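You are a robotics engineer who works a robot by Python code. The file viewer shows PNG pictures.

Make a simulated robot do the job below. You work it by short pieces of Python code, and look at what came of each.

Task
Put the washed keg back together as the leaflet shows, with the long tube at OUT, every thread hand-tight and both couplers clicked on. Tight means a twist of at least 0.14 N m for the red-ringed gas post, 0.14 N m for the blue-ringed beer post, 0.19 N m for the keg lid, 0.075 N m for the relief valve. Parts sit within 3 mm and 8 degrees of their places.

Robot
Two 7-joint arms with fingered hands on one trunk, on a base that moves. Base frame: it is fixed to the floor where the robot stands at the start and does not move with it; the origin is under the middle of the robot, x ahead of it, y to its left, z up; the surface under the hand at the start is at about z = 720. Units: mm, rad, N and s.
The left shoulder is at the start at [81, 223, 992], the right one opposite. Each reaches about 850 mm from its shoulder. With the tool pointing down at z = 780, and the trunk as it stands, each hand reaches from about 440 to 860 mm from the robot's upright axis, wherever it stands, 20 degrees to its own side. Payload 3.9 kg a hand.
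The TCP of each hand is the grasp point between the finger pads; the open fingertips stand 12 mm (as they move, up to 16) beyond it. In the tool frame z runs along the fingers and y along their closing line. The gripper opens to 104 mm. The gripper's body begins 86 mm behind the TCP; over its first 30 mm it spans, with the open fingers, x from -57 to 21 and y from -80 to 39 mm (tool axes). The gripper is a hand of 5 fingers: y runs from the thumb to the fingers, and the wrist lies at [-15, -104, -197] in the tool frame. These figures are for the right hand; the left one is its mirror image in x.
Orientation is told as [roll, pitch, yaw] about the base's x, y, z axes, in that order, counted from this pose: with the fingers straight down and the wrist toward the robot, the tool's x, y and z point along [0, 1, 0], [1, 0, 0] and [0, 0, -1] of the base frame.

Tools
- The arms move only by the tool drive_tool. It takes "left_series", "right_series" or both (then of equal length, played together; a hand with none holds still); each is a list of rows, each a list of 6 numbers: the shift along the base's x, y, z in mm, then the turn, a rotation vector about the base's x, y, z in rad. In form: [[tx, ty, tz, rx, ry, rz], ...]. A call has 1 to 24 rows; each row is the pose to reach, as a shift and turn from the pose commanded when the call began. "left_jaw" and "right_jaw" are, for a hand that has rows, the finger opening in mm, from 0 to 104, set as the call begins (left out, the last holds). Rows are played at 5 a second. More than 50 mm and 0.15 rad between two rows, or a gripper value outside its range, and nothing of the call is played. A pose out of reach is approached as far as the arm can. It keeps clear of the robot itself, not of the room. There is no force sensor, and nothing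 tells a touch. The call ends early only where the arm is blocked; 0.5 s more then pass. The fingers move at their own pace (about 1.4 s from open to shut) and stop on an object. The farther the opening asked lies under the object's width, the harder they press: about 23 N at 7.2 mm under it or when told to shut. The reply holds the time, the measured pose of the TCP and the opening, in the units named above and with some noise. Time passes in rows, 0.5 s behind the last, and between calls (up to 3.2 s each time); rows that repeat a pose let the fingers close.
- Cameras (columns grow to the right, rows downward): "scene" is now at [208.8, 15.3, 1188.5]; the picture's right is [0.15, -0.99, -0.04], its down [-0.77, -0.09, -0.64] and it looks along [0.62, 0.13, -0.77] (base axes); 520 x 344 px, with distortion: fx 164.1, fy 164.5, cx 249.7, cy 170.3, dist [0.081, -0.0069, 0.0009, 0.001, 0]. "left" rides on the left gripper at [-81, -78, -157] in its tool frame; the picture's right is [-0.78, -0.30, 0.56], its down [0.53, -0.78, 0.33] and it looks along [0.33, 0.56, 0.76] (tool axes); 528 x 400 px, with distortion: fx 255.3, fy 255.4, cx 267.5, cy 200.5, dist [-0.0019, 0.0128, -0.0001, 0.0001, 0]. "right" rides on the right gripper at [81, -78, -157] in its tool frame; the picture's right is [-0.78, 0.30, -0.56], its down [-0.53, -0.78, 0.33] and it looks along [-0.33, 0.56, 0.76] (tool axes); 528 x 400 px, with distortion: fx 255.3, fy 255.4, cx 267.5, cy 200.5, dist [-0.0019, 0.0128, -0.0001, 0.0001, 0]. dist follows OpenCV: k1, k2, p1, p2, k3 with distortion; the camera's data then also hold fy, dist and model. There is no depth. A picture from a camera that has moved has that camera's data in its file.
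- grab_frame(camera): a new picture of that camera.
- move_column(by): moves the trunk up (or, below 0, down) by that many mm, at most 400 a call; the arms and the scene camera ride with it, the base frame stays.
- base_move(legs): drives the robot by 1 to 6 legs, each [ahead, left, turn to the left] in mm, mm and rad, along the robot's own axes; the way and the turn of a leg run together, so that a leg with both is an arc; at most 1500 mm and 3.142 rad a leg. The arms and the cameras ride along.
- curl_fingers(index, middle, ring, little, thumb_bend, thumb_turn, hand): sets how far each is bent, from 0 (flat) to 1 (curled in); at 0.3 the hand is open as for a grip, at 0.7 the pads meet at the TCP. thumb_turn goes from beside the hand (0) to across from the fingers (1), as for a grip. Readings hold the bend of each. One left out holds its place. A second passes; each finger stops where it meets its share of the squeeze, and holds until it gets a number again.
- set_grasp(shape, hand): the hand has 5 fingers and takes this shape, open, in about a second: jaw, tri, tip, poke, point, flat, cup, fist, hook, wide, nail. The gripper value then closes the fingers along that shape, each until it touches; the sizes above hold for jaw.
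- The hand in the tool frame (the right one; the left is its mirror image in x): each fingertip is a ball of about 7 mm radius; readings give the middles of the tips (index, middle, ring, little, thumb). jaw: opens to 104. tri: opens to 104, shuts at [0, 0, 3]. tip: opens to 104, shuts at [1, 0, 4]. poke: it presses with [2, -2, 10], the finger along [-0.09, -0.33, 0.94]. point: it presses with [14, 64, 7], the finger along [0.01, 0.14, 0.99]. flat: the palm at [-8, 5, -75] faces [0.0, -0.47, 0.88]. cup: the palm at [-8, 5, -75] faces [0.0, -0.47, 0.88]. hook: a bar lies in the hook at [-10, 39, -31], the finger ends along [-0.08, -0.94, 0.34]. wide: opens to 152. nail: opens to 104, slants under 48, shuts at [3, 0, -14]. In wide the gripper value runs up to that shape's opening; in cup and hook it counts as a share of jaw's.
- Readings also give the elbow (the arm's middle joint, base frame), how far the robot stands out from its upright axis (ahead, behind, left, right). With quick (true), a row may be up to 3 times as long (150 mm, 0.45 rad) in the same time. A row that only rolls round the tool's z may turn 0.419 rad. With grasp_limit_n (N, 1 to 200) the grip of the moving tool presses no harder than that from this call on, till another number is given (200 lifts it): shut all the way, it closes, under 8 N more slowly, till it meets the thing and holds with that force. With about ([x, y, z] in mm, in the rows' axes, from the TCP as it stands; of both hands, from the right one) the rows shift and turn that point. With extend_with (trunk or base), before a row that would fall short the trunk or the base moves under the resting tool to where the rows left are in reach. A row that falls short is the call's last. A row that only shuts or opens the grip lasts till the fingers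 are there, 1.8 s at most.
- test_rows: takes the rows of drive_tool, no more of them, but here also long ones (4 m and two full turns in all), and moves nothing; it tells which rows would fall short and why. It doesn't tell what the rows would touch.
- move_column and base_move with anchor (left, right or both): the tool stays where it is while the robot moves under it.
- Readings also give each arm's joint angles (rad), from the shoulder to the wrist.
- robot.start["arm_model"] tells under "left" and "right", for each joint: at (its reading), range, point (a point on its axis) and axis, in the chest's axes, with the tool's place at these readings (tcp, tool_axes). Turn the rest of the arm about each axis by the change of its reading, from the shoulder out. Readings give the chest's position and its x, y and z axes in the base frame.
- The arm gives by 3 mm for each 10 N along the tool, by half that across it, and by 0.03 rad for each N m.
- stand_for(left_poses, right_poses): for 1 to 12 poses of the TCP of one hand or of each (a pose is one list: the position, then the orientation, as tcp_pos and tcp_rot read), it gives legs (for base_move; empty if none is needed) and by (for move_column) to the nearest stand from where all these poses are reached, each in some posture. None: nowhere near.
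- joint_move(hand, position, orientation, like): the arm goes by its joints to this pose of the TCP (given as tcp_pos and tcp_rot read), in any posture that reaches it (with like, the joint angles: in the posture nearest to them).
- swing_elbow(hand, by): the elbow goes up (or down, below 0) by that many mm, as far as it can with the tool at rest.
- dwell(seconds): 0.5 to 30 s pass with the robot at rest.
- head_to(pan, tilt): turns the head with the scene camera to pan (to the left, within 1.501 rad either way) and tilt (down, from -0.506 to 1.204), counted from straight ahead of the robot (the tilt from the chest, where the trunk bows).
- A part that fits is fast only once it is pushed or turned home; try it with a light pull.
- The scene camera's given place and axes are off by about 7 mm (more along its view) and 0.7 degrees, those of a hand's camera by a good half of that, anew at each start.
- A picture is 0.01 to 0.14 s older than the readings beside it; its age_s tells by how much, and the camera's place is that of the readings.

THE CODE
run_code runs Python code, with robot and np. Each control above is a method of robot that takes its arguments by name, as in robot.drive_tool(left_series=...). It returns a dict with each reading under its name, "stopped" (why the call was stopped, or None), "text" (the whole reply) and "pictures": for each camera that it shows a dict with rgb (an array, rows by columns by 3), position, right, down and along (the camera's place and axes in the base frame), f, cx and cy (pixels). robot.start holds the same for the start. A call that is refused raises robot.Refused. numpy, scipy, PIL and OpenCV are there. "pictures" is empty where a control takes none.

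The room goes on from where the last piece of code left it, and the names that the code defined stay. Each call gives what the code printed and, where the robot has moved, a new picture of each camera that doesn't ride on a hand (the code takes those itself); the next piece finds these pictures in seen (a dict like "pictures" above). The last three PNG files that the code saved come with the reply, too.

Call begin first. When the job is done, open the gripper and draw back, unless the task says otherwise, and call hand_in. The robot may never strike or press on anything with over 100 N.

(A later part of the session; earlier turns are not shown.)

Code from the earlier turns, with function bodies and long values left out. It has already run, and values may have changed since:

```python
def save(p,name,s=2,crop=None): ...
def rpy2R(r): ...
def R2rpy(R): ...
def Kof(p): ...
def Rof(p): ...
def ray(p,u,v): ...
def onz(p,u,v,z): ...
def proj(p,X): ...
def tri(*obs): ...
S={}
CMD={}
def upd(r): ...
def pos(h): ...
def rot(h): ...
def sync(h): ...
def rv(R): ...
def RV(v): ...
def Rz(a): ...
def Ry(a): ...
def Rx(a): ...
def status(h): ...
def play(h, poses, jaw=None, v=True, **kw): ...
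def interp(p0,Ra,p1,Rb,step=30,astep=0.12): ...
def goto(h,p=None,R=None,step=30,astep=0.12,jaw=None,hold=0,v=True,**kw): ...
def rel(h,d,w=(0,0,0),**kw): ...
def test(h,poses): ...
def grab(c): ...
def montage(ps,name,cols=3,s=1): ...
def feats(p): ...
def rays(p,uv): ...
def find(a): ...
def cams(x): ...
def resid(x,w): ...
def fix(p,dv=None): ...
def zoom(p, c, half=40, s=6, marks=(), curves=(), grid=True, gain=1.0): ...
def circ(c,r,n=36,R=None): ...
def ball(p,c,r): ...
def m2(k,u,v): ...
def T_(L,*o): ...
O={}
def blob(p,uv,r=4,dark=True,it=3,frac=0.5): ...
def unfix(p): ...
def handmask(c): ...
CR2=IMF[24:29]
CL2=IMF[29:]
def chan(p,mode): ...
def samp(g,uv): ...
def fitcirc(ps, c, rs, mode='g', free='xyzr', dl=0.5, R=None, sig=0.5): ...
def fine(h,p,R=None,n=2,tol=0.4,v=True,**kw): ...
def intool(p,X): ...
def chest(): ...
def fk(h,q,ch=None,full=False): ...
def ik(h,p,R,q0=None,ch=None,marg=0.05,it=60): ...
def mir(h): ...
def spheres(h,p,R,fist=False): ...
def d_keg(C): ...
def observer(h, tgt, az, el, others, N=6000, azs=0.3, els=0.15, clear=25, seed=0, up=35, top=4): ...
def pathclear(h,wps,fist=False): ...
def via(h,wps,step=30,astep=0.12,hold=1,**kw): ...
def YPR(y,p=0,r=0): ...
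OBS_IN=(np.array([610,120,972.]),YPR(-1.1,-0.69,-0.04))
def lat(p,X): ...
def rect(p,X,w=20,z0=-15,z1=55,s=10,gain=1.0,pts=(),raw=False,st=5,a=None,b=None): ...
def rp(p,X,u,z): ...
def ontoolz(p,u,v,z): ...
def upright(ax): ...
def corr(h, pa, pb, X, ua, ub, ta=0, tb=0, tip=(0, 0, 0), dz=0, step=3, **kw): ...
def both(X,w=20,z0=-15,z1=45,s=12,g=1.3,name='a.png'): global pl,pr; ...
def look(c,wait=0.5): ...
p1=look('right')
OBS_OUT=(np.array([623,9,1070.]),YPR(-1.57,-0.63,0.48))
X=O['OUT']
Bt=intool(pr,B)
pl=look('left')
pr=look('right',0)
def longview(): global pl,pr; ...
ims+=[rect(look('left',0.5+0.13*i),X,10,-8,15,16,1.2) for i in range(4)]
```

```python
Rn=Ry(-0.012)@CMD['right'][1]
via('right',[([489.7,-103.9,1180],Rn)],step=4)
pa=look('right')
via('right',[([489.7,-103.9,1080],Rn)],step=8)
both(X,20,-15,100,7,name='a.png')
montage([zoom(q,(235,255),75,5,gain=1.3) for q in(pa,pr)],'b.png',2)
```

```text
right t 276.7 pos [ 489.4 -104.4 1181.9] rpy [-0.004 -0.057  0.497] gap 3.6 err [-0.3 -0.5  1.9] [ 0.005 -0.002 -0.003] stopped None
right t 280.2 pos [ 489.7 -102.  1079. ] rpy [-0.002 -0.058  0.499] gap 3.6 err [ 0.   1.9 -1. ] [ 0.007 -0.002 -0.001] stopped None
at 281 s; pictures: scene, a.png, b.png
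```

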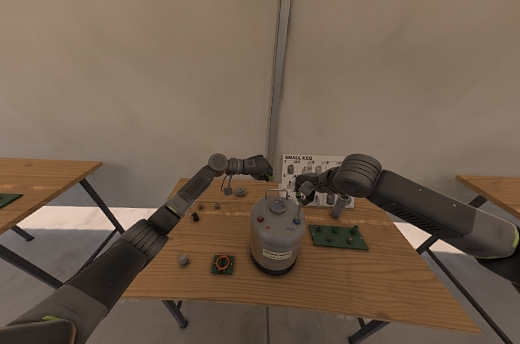

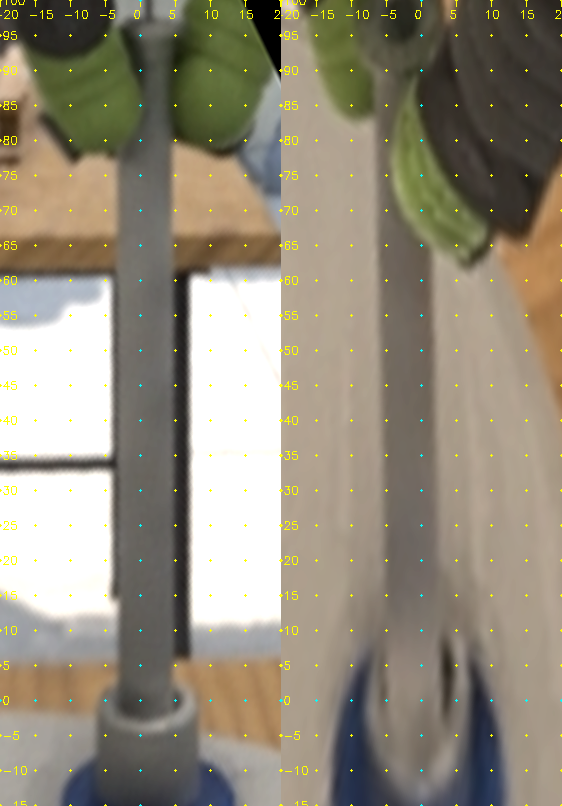

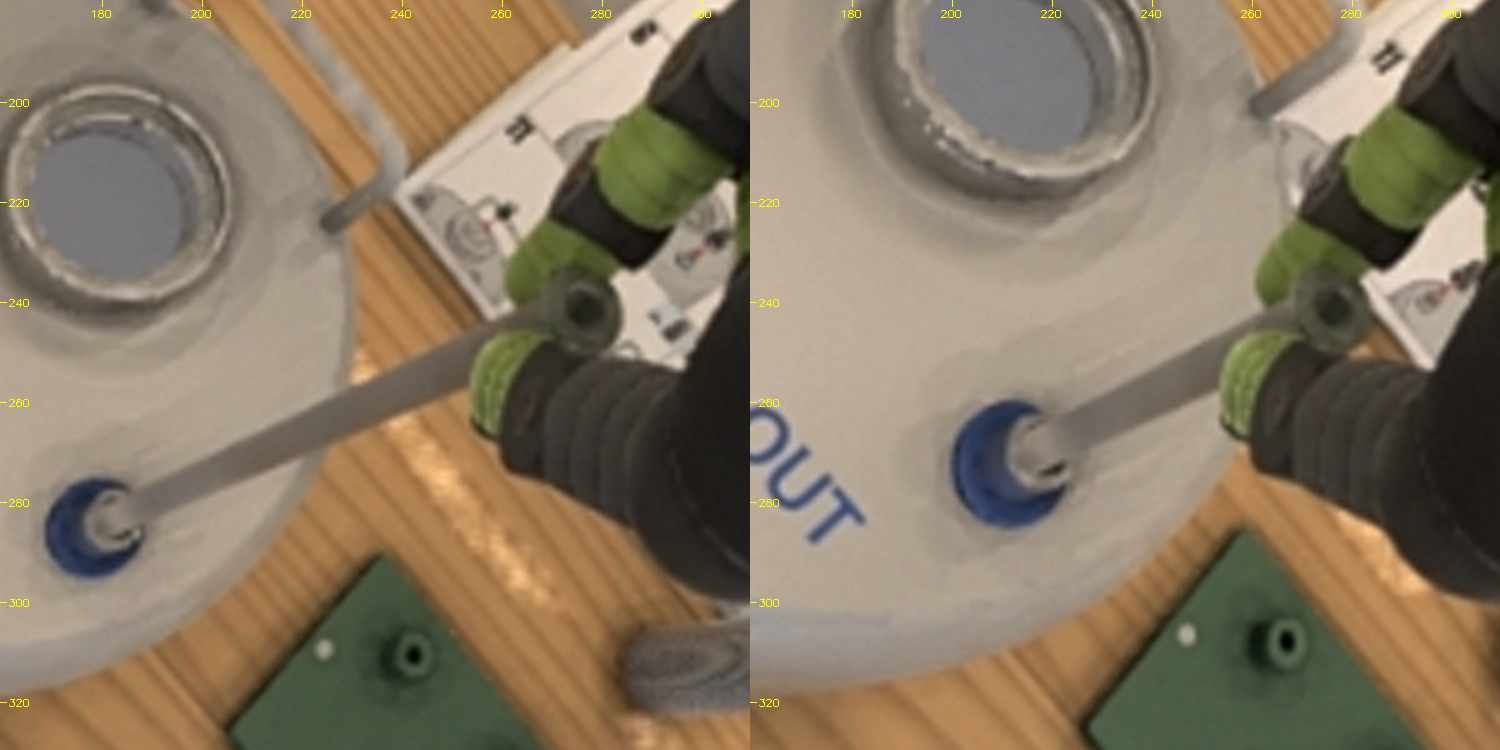

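```python
via('right',[([489.7,-105,1030],Rn)],step=8,hold=0,v=False);via('right',[([489.7,-105,1005],Rn)],step=4)
a0=rect(look('left'),X,20,-15,40,12,1.3)
rel('right',[0,0,0],jaw=30,hold=4)
a1=rect(look('left'),X,20,-15,40,12,1.3)
if S['right_finger_gap']>24: rel('right',[0,0,35],step=8)
a2=rect(look('left'),X,20,-15,40,12,1.3)
montage([a0,a1,a2],'a.png',3)
```

```text
right t 284.2 pos [ 489.2 -105.3 1005.6] rpy [-0.002 -0.058  0.499] gap 3.6 err [-0.5 -0.3  0.6] [ 0.007 -0.002 -0.001] stopped None
right t 286.9 pos [ 489.2 -105.6 1005.8] rpy [-0.002 -0.058  0.499] gap 29.0 err [-0.5 -0.6  0.8] [ 0.007 -0.002 -0.001] stopped None
right t 288.8 pos [ 489.3 -104.  1041.2] rpy [-0.001 -0.058  0.499] gap 29.0 err [-0.4  1.   1.2] [ 0.008 -0.001 -0.001] stopped None
at 289 s; pictures: scene, a.png
```

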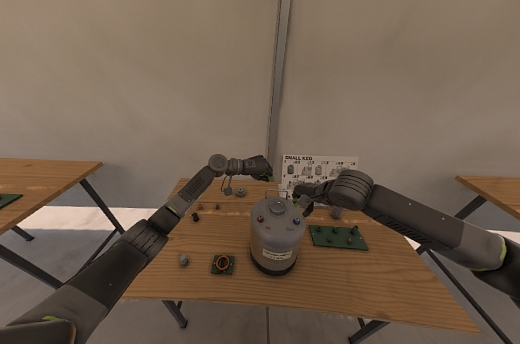

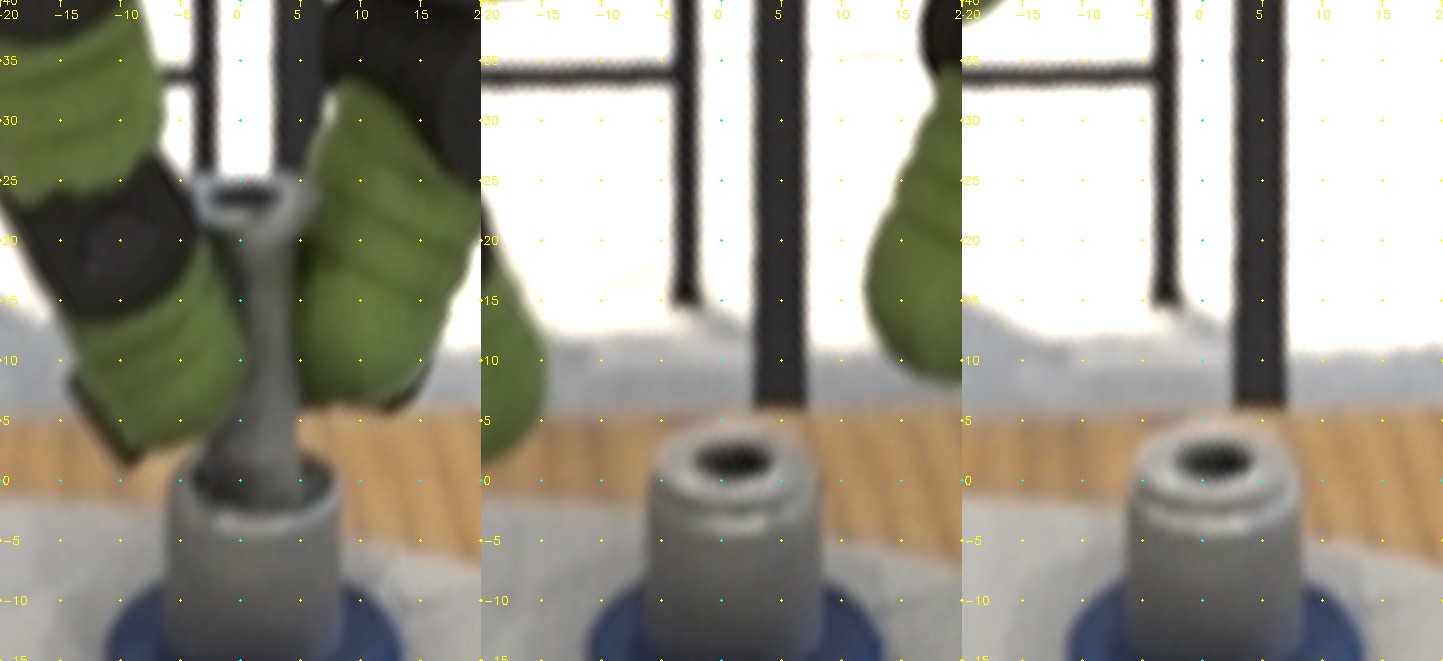

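```python
via('right',[([490,-110,1090],Rn),([560,-300,1090],YPR(0.3))])
via('left',[([620,120,1110],YPR(-1.4,-0.6,0.3)),([600,250,1100],YPR(-1.0,-0.6))])
r=upd(robot.move_column(by=-110));sync('left');sync('right');print(pos('left'),pos('right'),S['trunk travel left (down, up)'])
a=fitcirc(CR2,[596.6,-301.5,757],[(5,-1)],mode='red');print(a);O['pop1']=a[0]
a=fitcirc([CR2[i] for i in(0,1,3,4)],[606.6,-390.5,757],[(5,-1)],mode='red');print(a);O['pop2']=a[0]
montage([rect(p,[*O['pop1'][:2],730],12,-5,45,12,1.6) for p in CR2]+[rect(p,[*O['pop2'][:2],730],12,-5,45,12,1.6) for p in CR2],'a.png',5)
```

```text
right t 292.1 pos [ 559.9 -299.2 1090.8] rpy [ 0.005 -0.004  0.303] gap 29.0 err [-0.1  0.8  0.8] [ 0.006 -0.002  0.003] stopped None
left t 294.5 pos [ 601.7  251.2 1100.3] rpy [ 0.    -0.598 -0.998] gap 95.6 err [1.7 1.2 0.3] [0.002 0.001 0.002] stopped None
[597.5 250.4 991.2] [ 559.2 -299.4  982.3] [-265.0, 126.0]
(array([ 599.608, -303.039,  753.889]), array([5.207]), np.float64(2.4136111584308813))
(array([ 608.104, -392.532,  753.792]), array([5.282]), np.float64(2.2528574685435907))
at 296 s; pictures: scene, a.png
```

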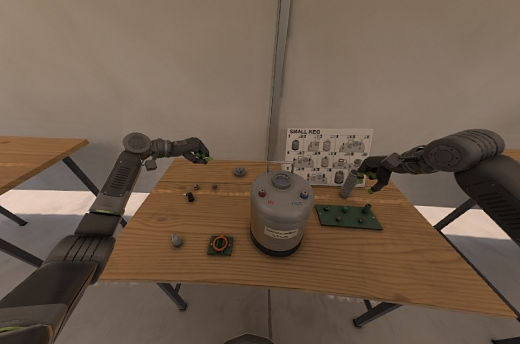

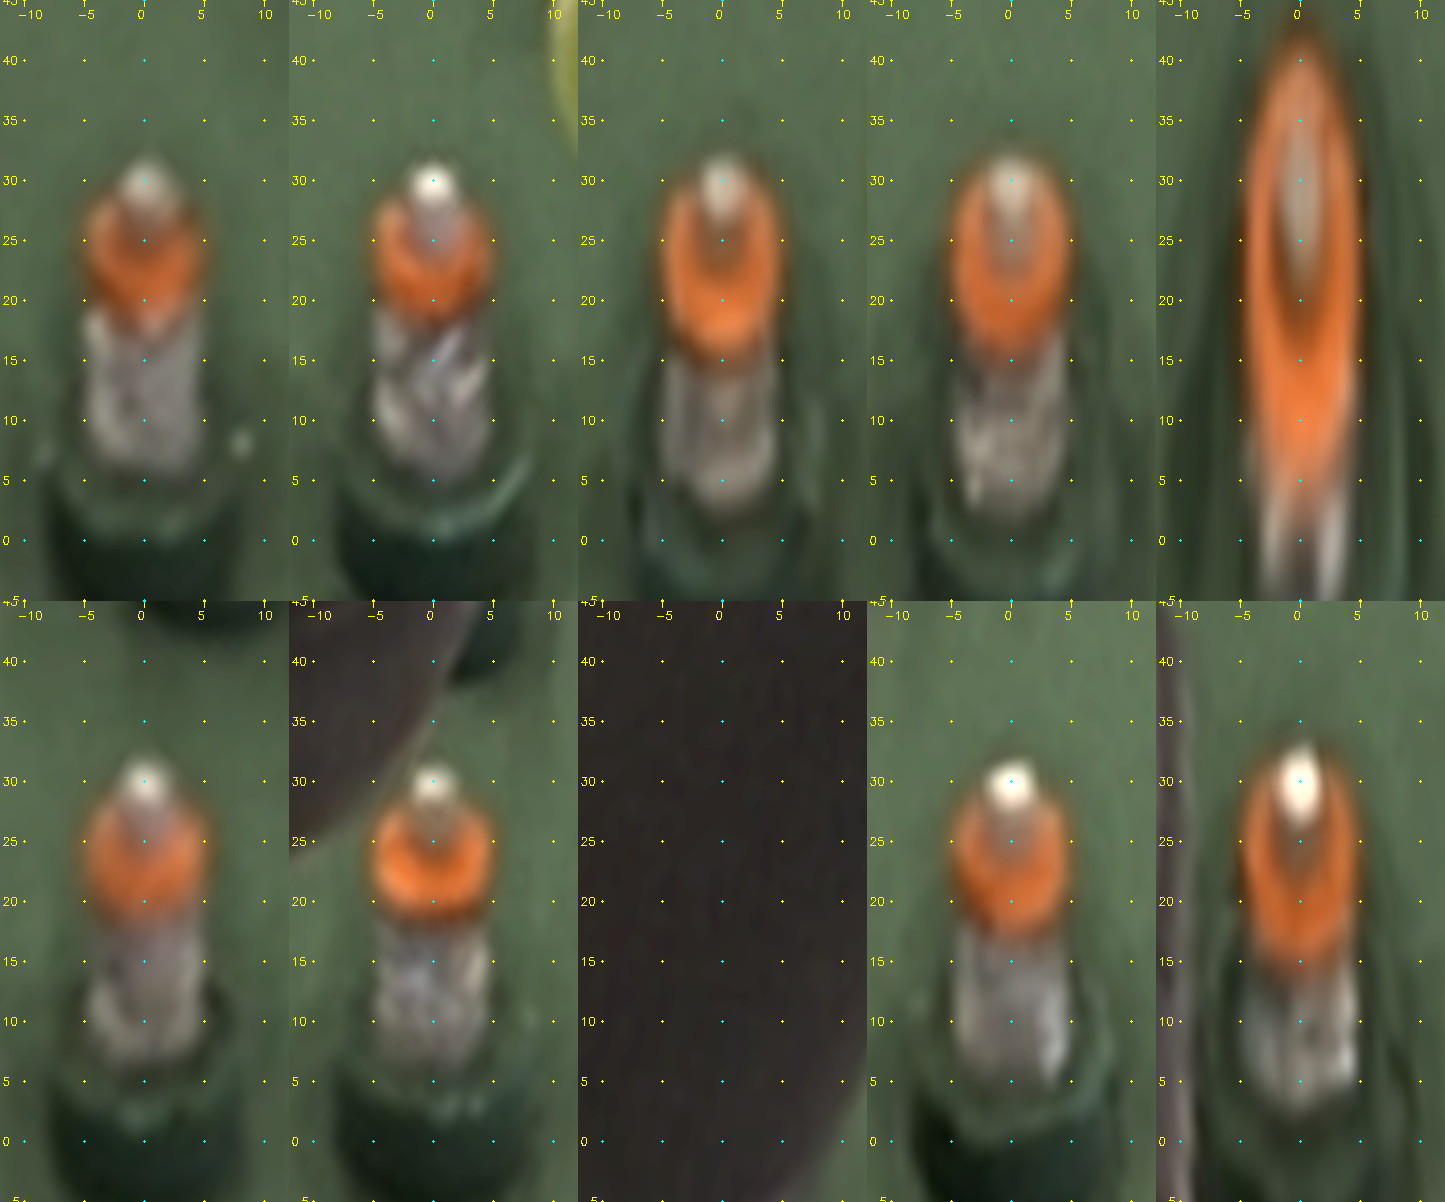

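```python
def grasp_align(h,key,rs,mode,want,n=2,tol=0.45,dzfree=True):
    # measure the part in the hand camera and move so that it sits at 'want' in the tool frame
    for i in range(n+1):
        p=look(h);X,_,sc=fitcirc([p],O[key],rs,mode,free='xy');e=intool(p,X)
        d=p['R']@(e-np.array(want,float));print('  seen',X,'score %.1f'%sc,'tool',e)
        if i==n or np.abs(d).max()<tol or np.abs(d[:2]).max()>6: break
        if np.abs(d[2])>3: via(h,[(CMD[h][0]+[d[0],d[1],0],CMD[h][1]),(CMD[h][0]+d,CMD[h][1])],step=6,v=False)
        else: rel(h,d*0.8,hold=1,v=False)
    return p,X
Rg=YPR(0.4)
via('right',[(O['pop1']+[0,0,80],Rg),(O['pop1']+[0,0,25],Rg)],step=20,jaw=28)
p,X=grasp_align('right','pop1',[(5.2,-1)],'red',[0.7,-0.8,22],n=1)
montage([zoom(p,proj(p,p['tcp']),45,7,marks=[proj(p,p['tcp'])],curves=[proj(p,circ(X,5.2,16))])],'a.png',1)
```

```text
right t 299.9 pos [ 601.4 -305.   777.7] rpy [-0.004  0.004  0.394] gap 27.8 err [ 1.8 -2.  -1.2] [-0.005  0.002 -0.006] stopped None
  seen [ 599.722 -302.356  753.889] score 2.4 tool [ 1.452 -1.898 23.814]
  seen [ 598.996 -302.439  753.889] score 2.8 tool [ 1.732 -0.95  21.551]
at 301 s; pictures: scene, a.png
```

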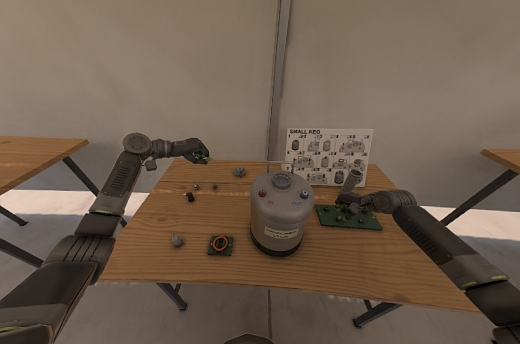

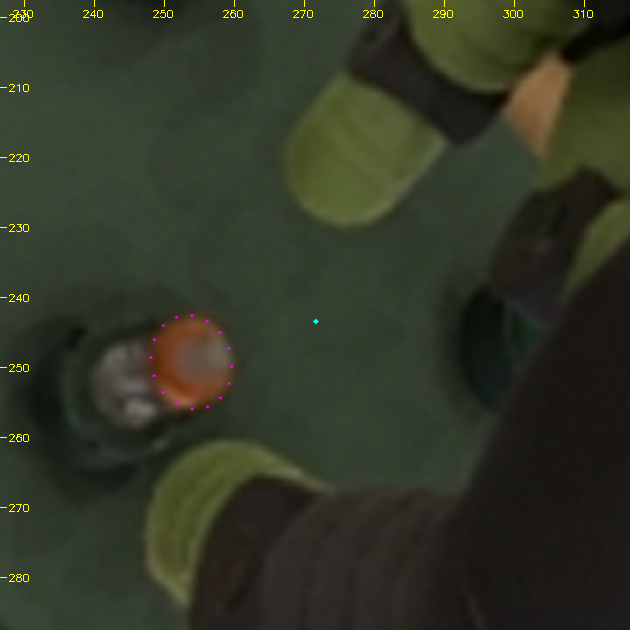

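```python
p0,X=grasp_align('right','pop1',[(5.2,-1)],'red',[1.1,-1.0,-1.3],n=3,tol=0.6)
rel('right',[0,0,0],jaw=0,hold=4,grasp_limit_n=5)
p1=look('right');print(p1['tips'][[0,4]])
rel('right',[0,0,24],step=4,hold=1)
p2=look('right');print(p2['tips'][[0,4]])
montage([zoom(q,proj(q,q['tcp']),35,7,marks=[proj(q,q['tcp'])],gain=1.4) for q in(p0,p1,p2)],'a.png',3)
```

```text
seen [ 598.899 -302.373  753.889] score 2.6 tool [ 1.864 -1.145 21.566]
  seen [ 599.365 -302.353  753.889] score 2.5 tool [ 0.806 -0.079 -0.127]
  seen [ 598.334 -302.875  753.889] score 2.4 tool [ 0.71  -1.076 -1.377]
right t 307.4 pos [ 600.1 -303.6  753.3] rpy [-0.004  0.004  0.394] gap 3.4 err [ 1.2 -1.4 -0.3] [-0.005  0.002 -0.006] stopped None
[[  1.    6.9   4.9]
 [ -0.2 -12.9   2.2]]
right t 309.5 pos [ 598.8 -303.8  775.6] rpy [-0.004  0.004  0.394] gap 3.3 err [-0.1 -1.6 -2. ] [-0.005  0.002 -0.006] stopped None
[[  1.    6.9   4.9]
 [ -0.2 -12.9   2.2]]
at 310 s; pictures: scene, a.png
```

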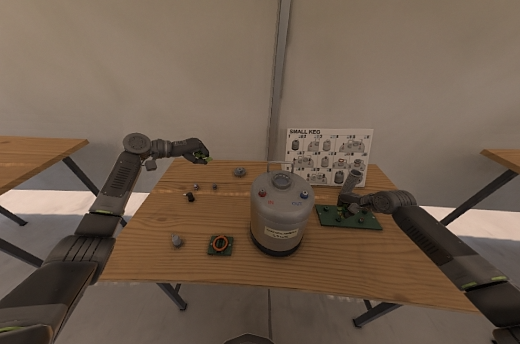

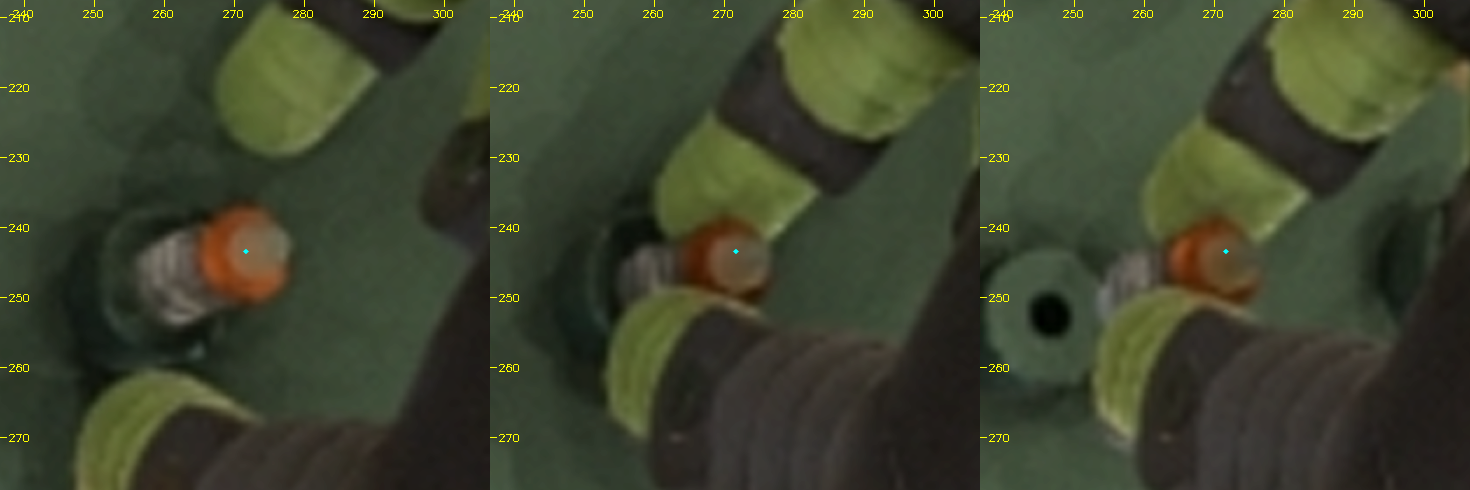

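```python
w=[OBS_IN]
if pathclear('left',w,True)>30: via('left',w)
Rg=YPR(0.5)
w=[([590,-300,900],YPR(0.4)),([540,-240,1080],Rg),(O['IN']+[0,0,85],Rg),(O['IN']+[0,0,38],Rg)]
if pathclear('right',w)>10: via('right',w,step=20)
X=O['IN'];both(X,20,-15,50,12)
```

```text
clear keg 53 other 344
left t 311.7 pos [610.2 122.8 971. ] rpy [-0.044 -0.685 -1.099] gap 95.6 err [ 0.2  2.8 -1. ] [ 0.003  0.005 -0.002] stopped None
clear keg 24 other 100
right t 319.8 pos [ 476.3   29.1 1027.7] rpy [-0.003  0.005  0.498] gap 3.4 err [ 1.   1.7 -0.3] [-0.005  0.003 -0.002] stopped None
at 320 s; pictures: scene, a.png
```

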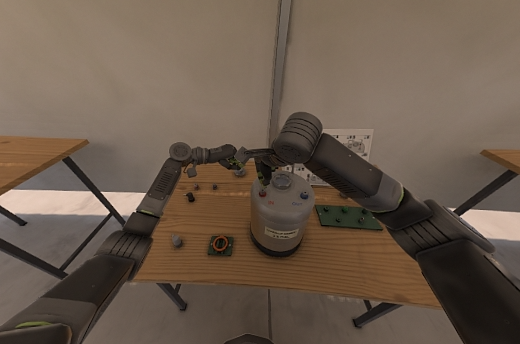

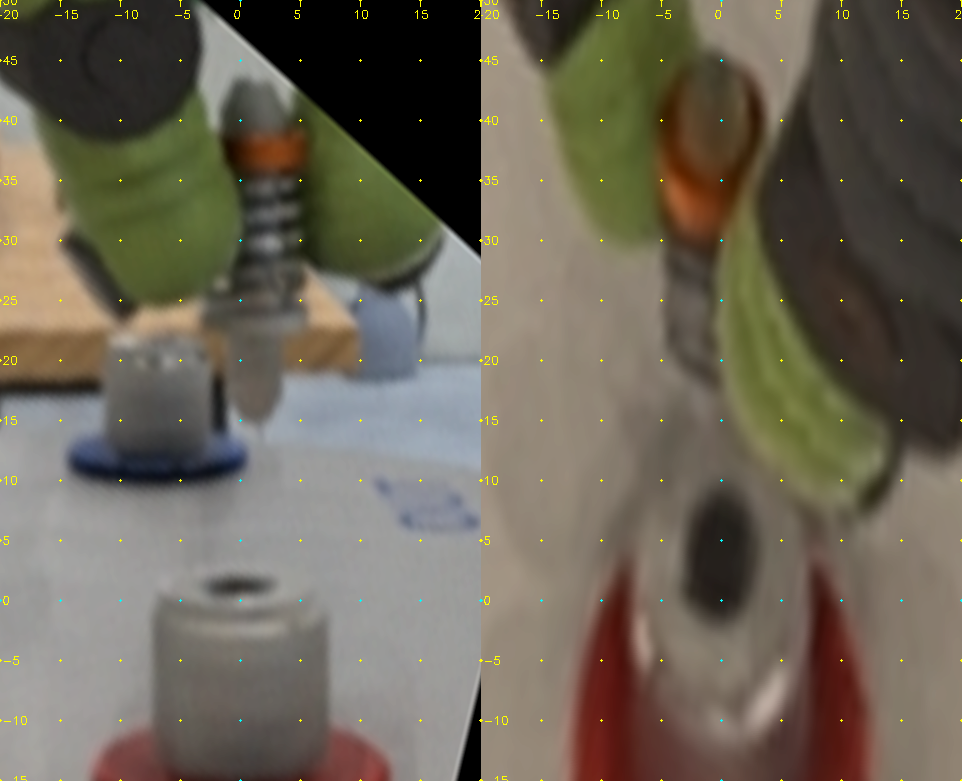

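```python
corr('right',pl,pr,X,1.25,-0.3,dz=-11.5)
both(X,15,-10,35,16)
```

```text
shift [ 1.256 -0.721] turn [-0.  0.  0.]
right t 321.8 pos [ 477.6   25.5 1017.5] rpy [-0.003  0.005  0.498] gap 3.4 err [ 1.  -1.1  1. ] [-0.005  0.003 -0.002] stopped None
at 322 s; pictures: scene, a.png
```

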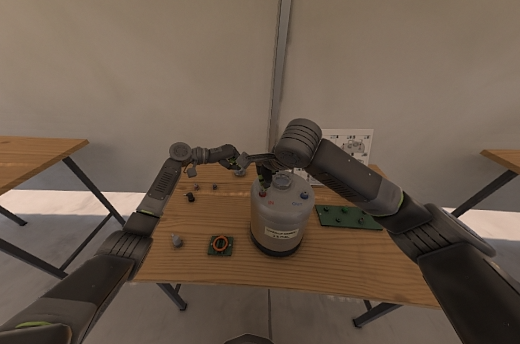

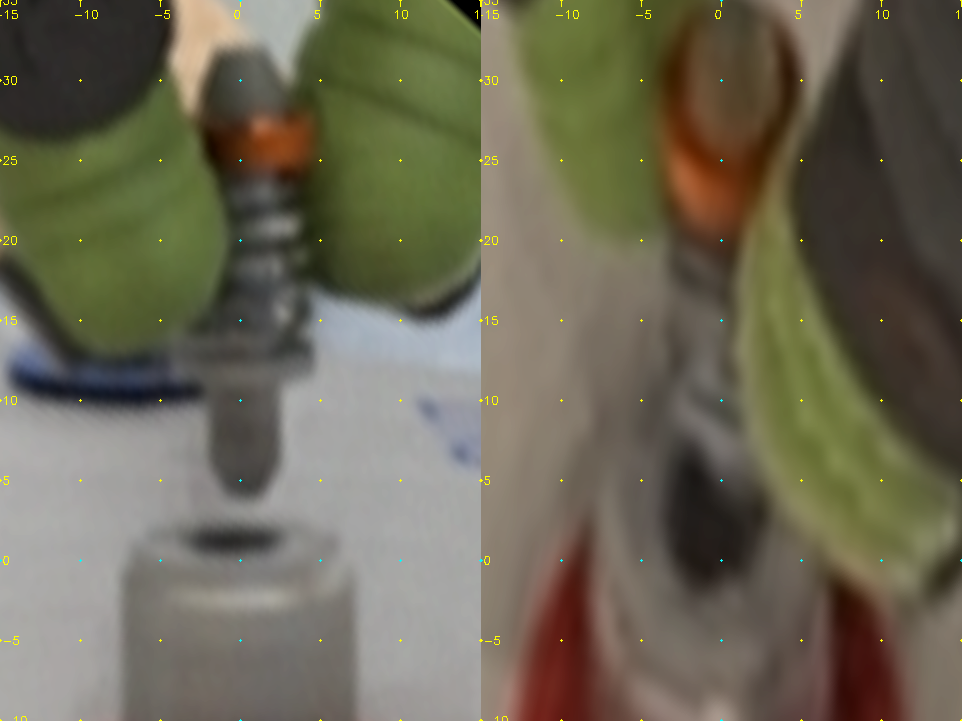

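```python
corr('right',pl,pr,X,0.5,1.4,dz=-5,step=1.5)
both(X,15,-10,35,16)
```

```text
shift [0.49  1.314] turn [-0.  0.  0.]
right t 324.5 pos [ 478.7   28.9 1011.3] rpy [-0.003  0.005  0.498] gap 1.9 err [ 1.6  0.9 -0.2] [-0.005  0.003 -0.002] stopped None
at 325 s; pictures: scene, a.png
```

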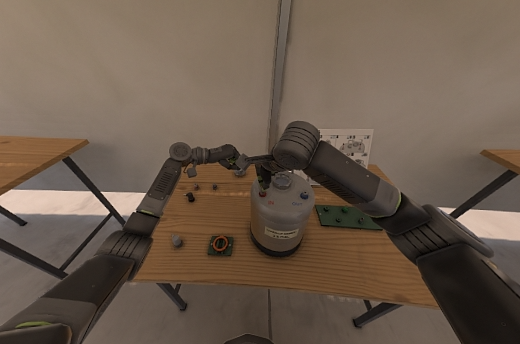

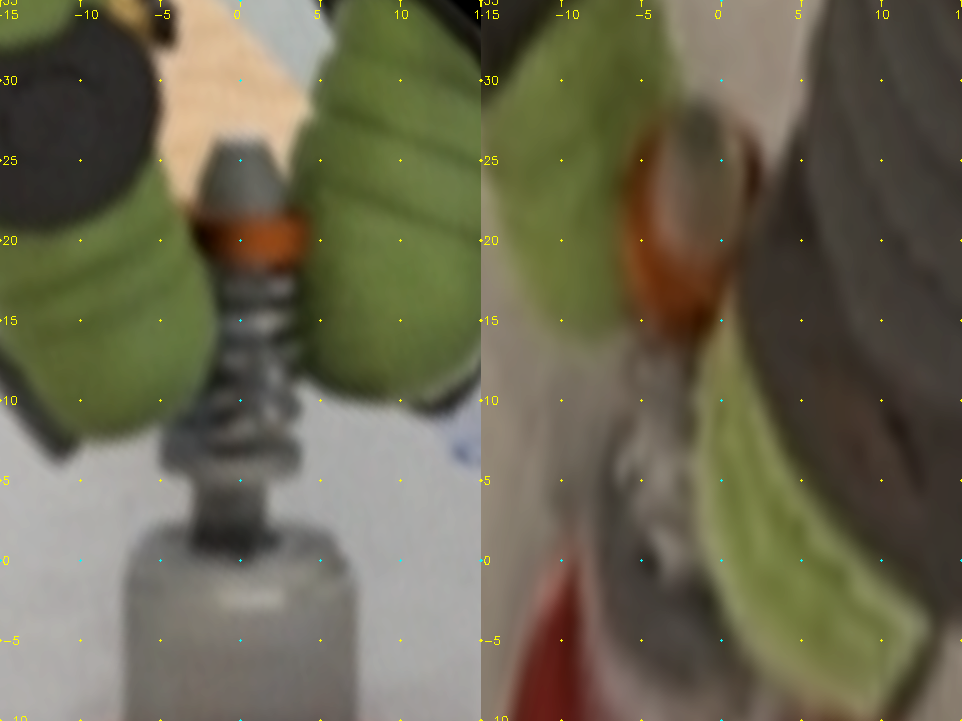

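```python
rel('right',[0,-0.4,-3.8],step=1.5,hold=1)
a0=rect(look('left'),X,20,-15,40,12,1.3)
rel('right',[0,0,0],jaw=30,hold=4)
a1=rect(look('left'),X,20,-15,40,12,1.3)
if S['right_finger_gap']>24: rel('right',[0,0,45],step=8)
a2=rect(look('left'),X,20,-15,40,12,1.3)
montage([a0,a1,a2],'a.png',3)
```

```text
right t 325.9 pos [ 478.1   27.4 1006. ] rpy [-0.003  0.005  0.498] gap 1.4 err [ 1.  -0.2 -1.7] [-0.005  0.003 -0.002] stopped None
right t 328.6 pos [ 478.1   27.4 1005.6] rpy [-0.003  0.005  0.498] gap 27.6 err [ 1.  -0.2 -2.1] [-0.005  0.003 -0.002] stopped None
right t 330.6 pos [ 478.5   25.4 1052.2] rpy [-0.003  0.005  0.498] gap 27.6 err [ 1.4 -2.2 -0.5] [-0.005  0.003 -0.002] stopped None
at 331 s; pictures: scene, a.png
```

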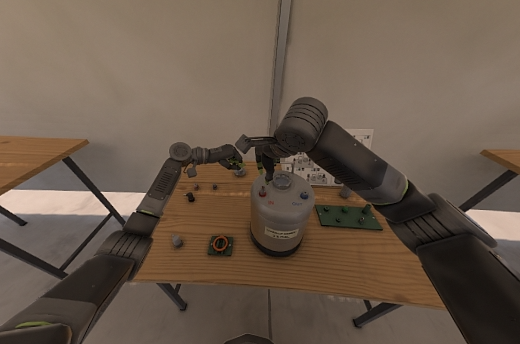

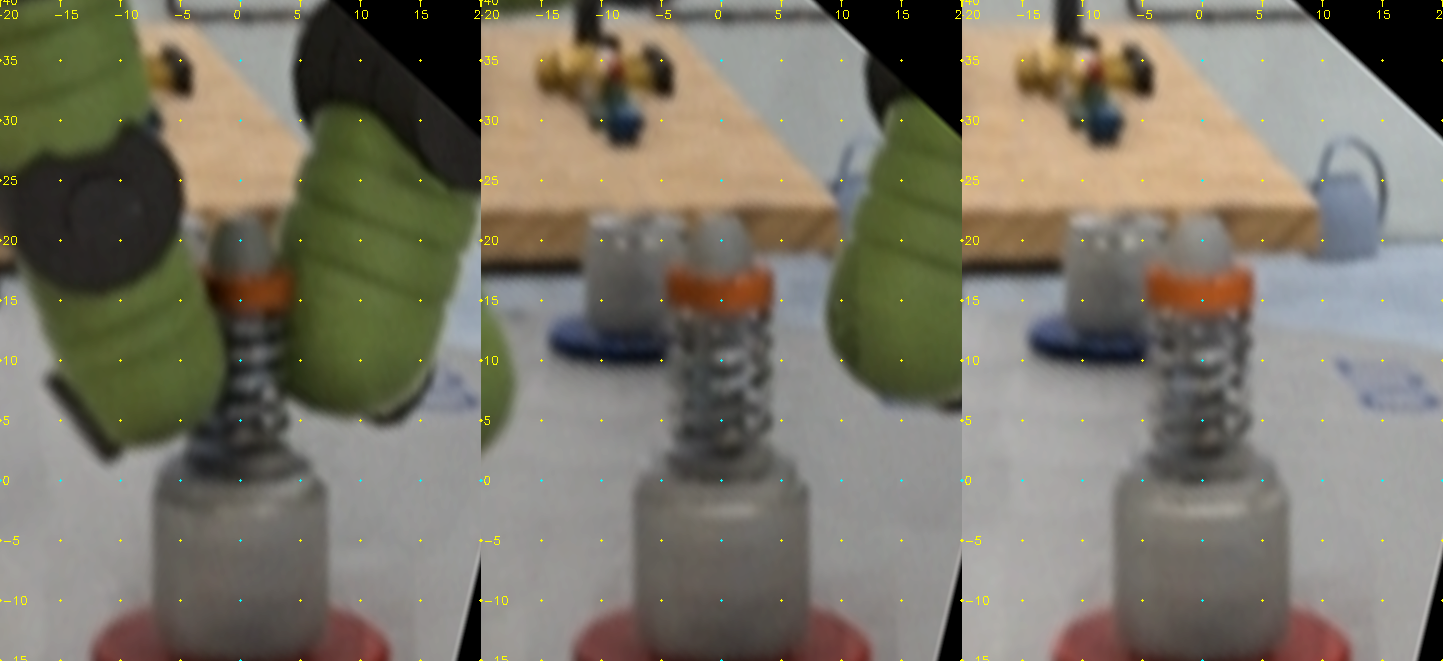

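```python
Rg=YPR(0.3)
via('right',[([480,20,1085],YPR(0.5)),([560,-300,1085],Rg),(O['pop2']+[0,0,100],Rg),(O['pop2']+[0,0,25],Rg)],step=25,jaw=28)
p,X=grasp_align('right','pop2',[(5.2,-1)],'red',[1.0,-1.0,22],n=1)
p0,X=grasp_align('right','pop2',[(5.2,-1)],'red',[1.0,-1.2,-1.3],n=3,tol=0.6)
montage([zoom(q,proj(q,q['tcp']),35,7,marks=[proj(q,q['tcp'])],gain=1.4) for q in(p,p0)],'a.png',2)
```

```text
right t 339.0 pos [ 609.2 -393.7  775.6] rpy [-0.007  0.004  0.303] gap 26.5 err [ 1.1 -1.2 -3.2] [-0.008  0.002  0.003] stopped None
  seen [ 608.051 -394.055  753.792] score 2.6 tool [ 0.869 -0.298 24.753]
  seen [ 608.101 -394.01   753.792] score 2.5 tool [ 1.366 -1.642 21.373]
  seen [ 608.108 -393.956  753.792] score 2.5 tool [ 1.416 -1.609 21.268]
  seen [ 608.065 -392.424  753.792] score 2.3 tool [ 1.161 -1.391 -2.513]
  seen [ 607.644 -392.     753.792] score 2.3 tool [ 1.253 -1.527 -1.674]
at 344 s; pictures: scene, a.png
```

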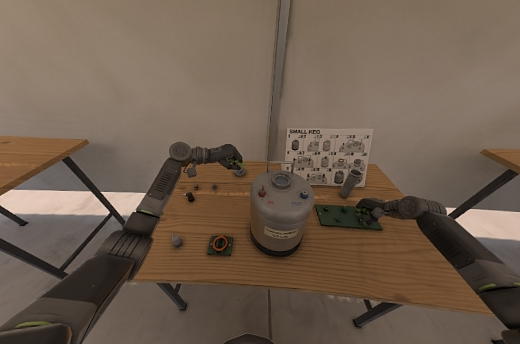

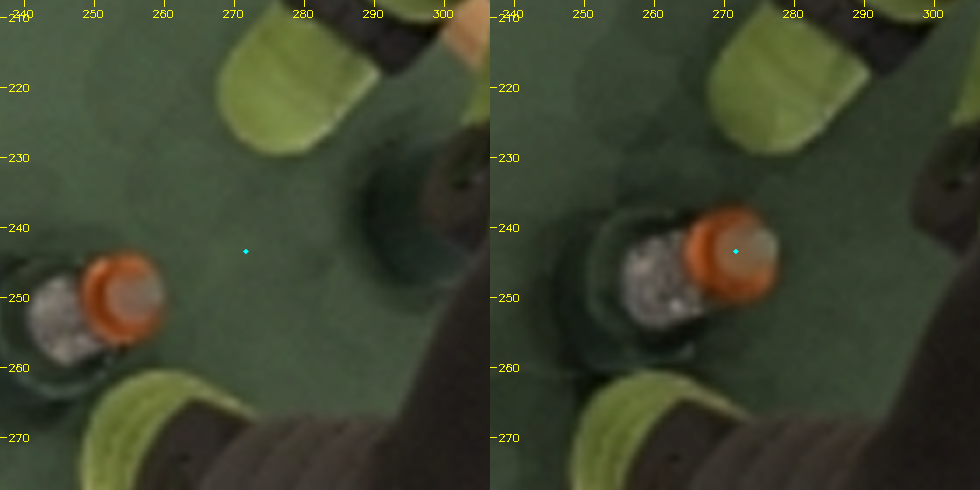

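```python
rel('right',[0,0,0],jaw=0,hold=4,grasp_limit_n=5)
rel('right',[0,0,24],step=4,hold=1)
p2=look('right');print(p2['tips'][[0,4]])
montage([zoom(p2,proj(p2,p2['tcp']),35,7,gain=1.4)],'b.png',1)
w=[([620,140,1060],YPR(-1.3,-0.65,0.2)),([623,100,1085],YPR(-1.5,-0.63,0.4)),OBS_OUT]
if pathclear('left',w,True)>30: via('left',w)
Rg=YPR(0.5)
w=[([600,-385,860],YPR(0.3)),([540,-260,1080],Rg),(O['OUT']+[0,0,85],Rg),(O['OUT']+[1.5,0,36],Rg)]
if pathclear('right',w)>10: via('right',w,step=20)
X=O['OUT'];both(X,20,-15,50,12)
```

```text
right t 345.9 pos [ 609.3 -393.6  753. ] rpy [-0.007  0.004  0.303] gap 0.0 err [ 1.4 -1.3 -2. ] [-0.008  0.002  0.003] stopped None
right t 347.8 pos [ 606.4 -391.7  777.2] rpy [-0.007  0.004  0.303] gap 0.0 err [-1.5  0.6 -1.8] [-0.008  0.002  0.003] stopped None
[[  1.2   6.9   5.3]
 [  0.1 -12.2   3.3]]
clear keg 53 other 329
left t 351.3 pos [ 622.5   10.2 1067.3] rpy [ 0.473 -0.626 -1.571] gap 95.6 err [-0.5  1.2 -2.7] [ 0.004  0.006 -0.005] stopped None
clear keg 23 other 90
right t 358.9 pos [ 490.4 -103.1 1024.8] rpy [-0.005  0.004  0.495] gap 0.0 err [ 0.9  1.  -1.9] [-0.006  0.001 -0.005] stopped None
at 359 s; pictures: scene, b.png, a.png
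```

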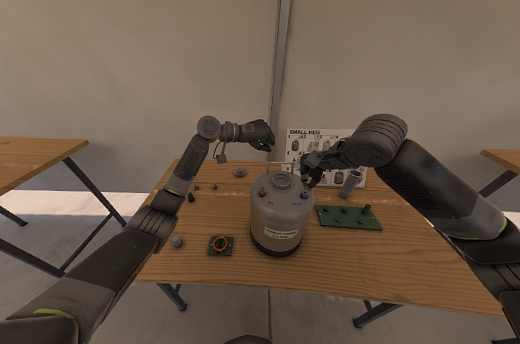

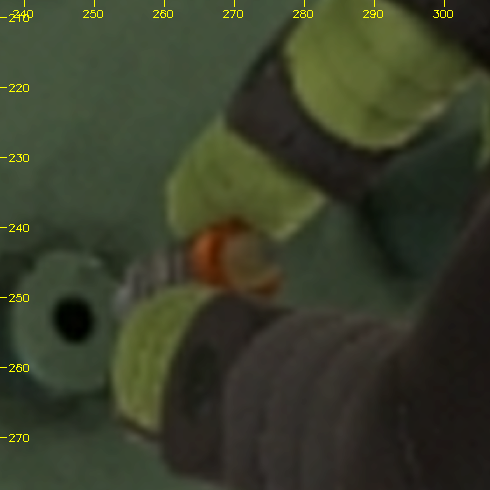

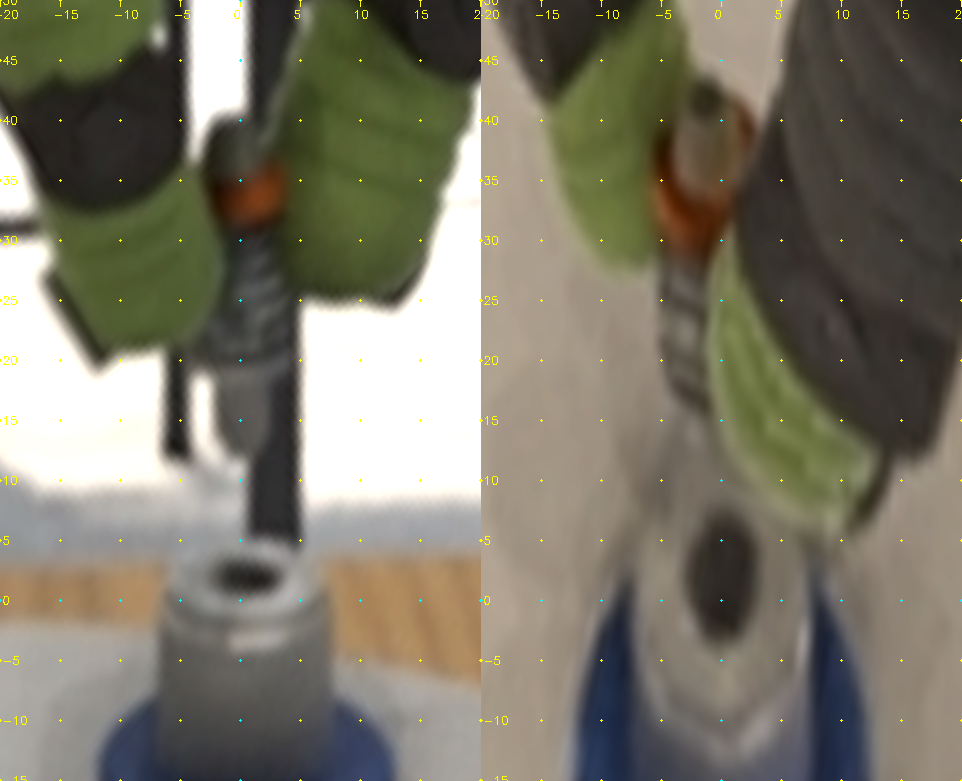

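```python
corr('right',pl,pr,X,-0.4,-0.5,dz=-8)
both(X,15,-10,35,16)
```

```text
shift [-0.388 -0.399] turn [-0.  0.  0.]
right t 360.4 pos [ 489.6 -104.8 1017.6] rpy [-0.005  0.004  0.495] gap 0.0 err [ 0.5 -0.3 -1.1] [-0.006  0.001 -0.005] stopped None
at 361 s; pictures: scene, a.png
```

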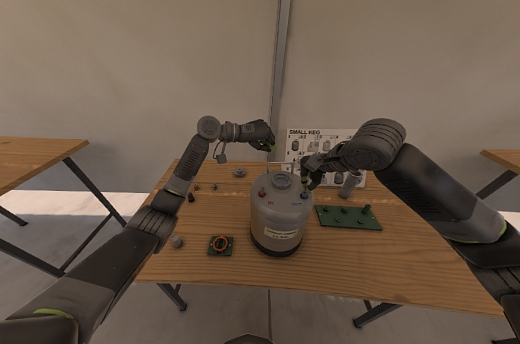

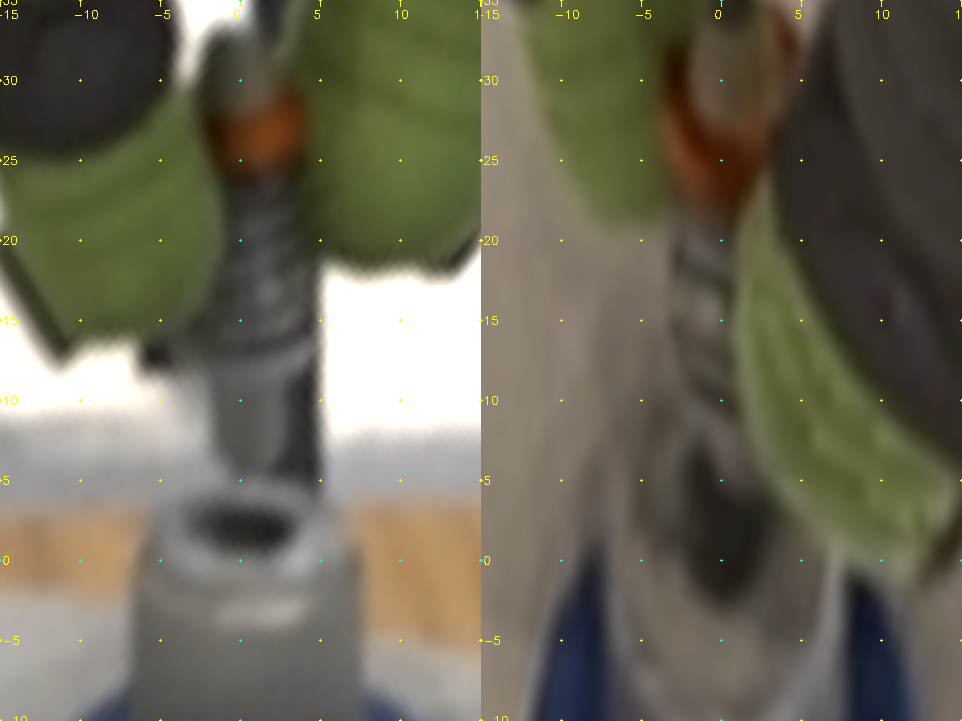

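```python
corr('right',pl,pr,X,0.1,0.7,dz=-5,step=1.5)
both(X,15,-10,35,16)
```

```text
shift [0.078 0.708] turn [-0.  0.  0.]
right t 363.0 pos [ 489.2 -105.5 1012.2] rpy [-0.005  0.004  0.495] gap 0.4 err [ 0.  -1.7 -1.5] [-0.006  0.001 -0.005] stopped None
at 364 s; pictures: scene, a.png
```

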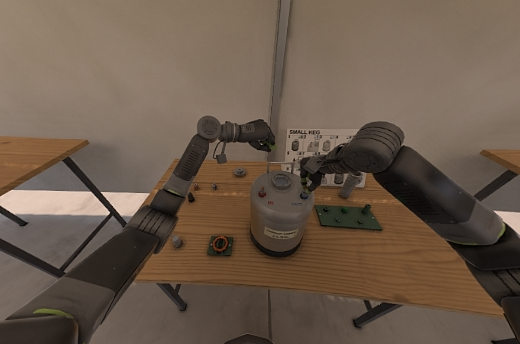

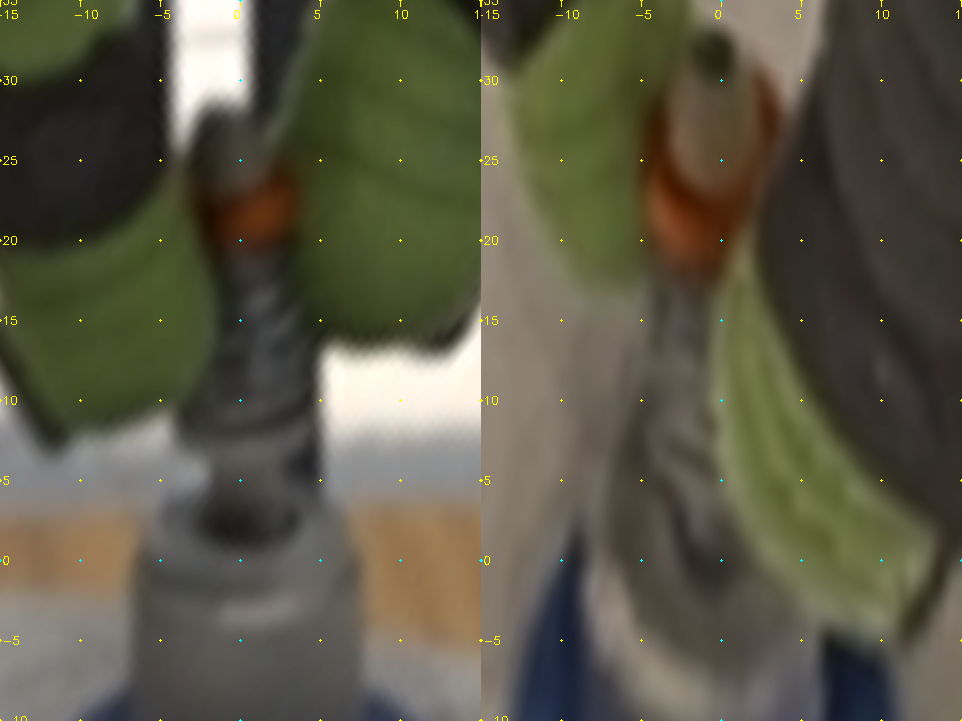

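```python
rel('right',[0,0,-5.8],step=1.5,hold=1)
a0=rect(look('left'),X,20,-15,40,12,1.3)
rel('right',[0,0,0],jaw=30,hold=4)
a1=rect(look('left'),X,20,-15,40,12,1.3)
if S['right_finger_gap']>24: rel('right',[0,0,60],step=8)
a2=rect(look('left'),X,20,-15,40,12,1.3)
montage([a0,a1,a2],'a.png',3)
# geometry of posts, lid, couplers from the earlier side views
O['rpost'],e=tri((CL2[1],302.2,255.0),(CL2[2],285.3,243.3),(CL2[3],321.2,278.7));print(O['rpost'],e)
montage([rect(CL2[i],[*O[k][:2],720],18,-8,45,9,1.6) for k,I in[('rpost',[1,2,3]),('bpost',[0,1,2,3,4])] for i in I],'b.png',4)
```

```text
right t 364.7 pos [ 490.2 -102.9 1006.3] rpy [-0.005  0.004  0.495] gap 0.5 err [ 1.   0.9 -1.6] [-0.006  0.001 -0.005] stopped None
right t 367.8 pos [ 489.9 -104.  1005.6] rpy [-0.005  0.004  0.495] gap 33.4 err [ 0.7 -0.2 -2.3] [-0.006  0.001 -0.005] stopped None
right t 370.3 pos [ 490.2 -105.  1068. ] rpy [-0.005  0.004  0.495] gap 33.4 err [ 1.  -1.2  0.1] [-0.006  0.001 -0.005] stopped None
[695.662 398.999 751.963] [2.273 0.652 1.833]
at 371 s; pictures: scene, a.png, b.png
```

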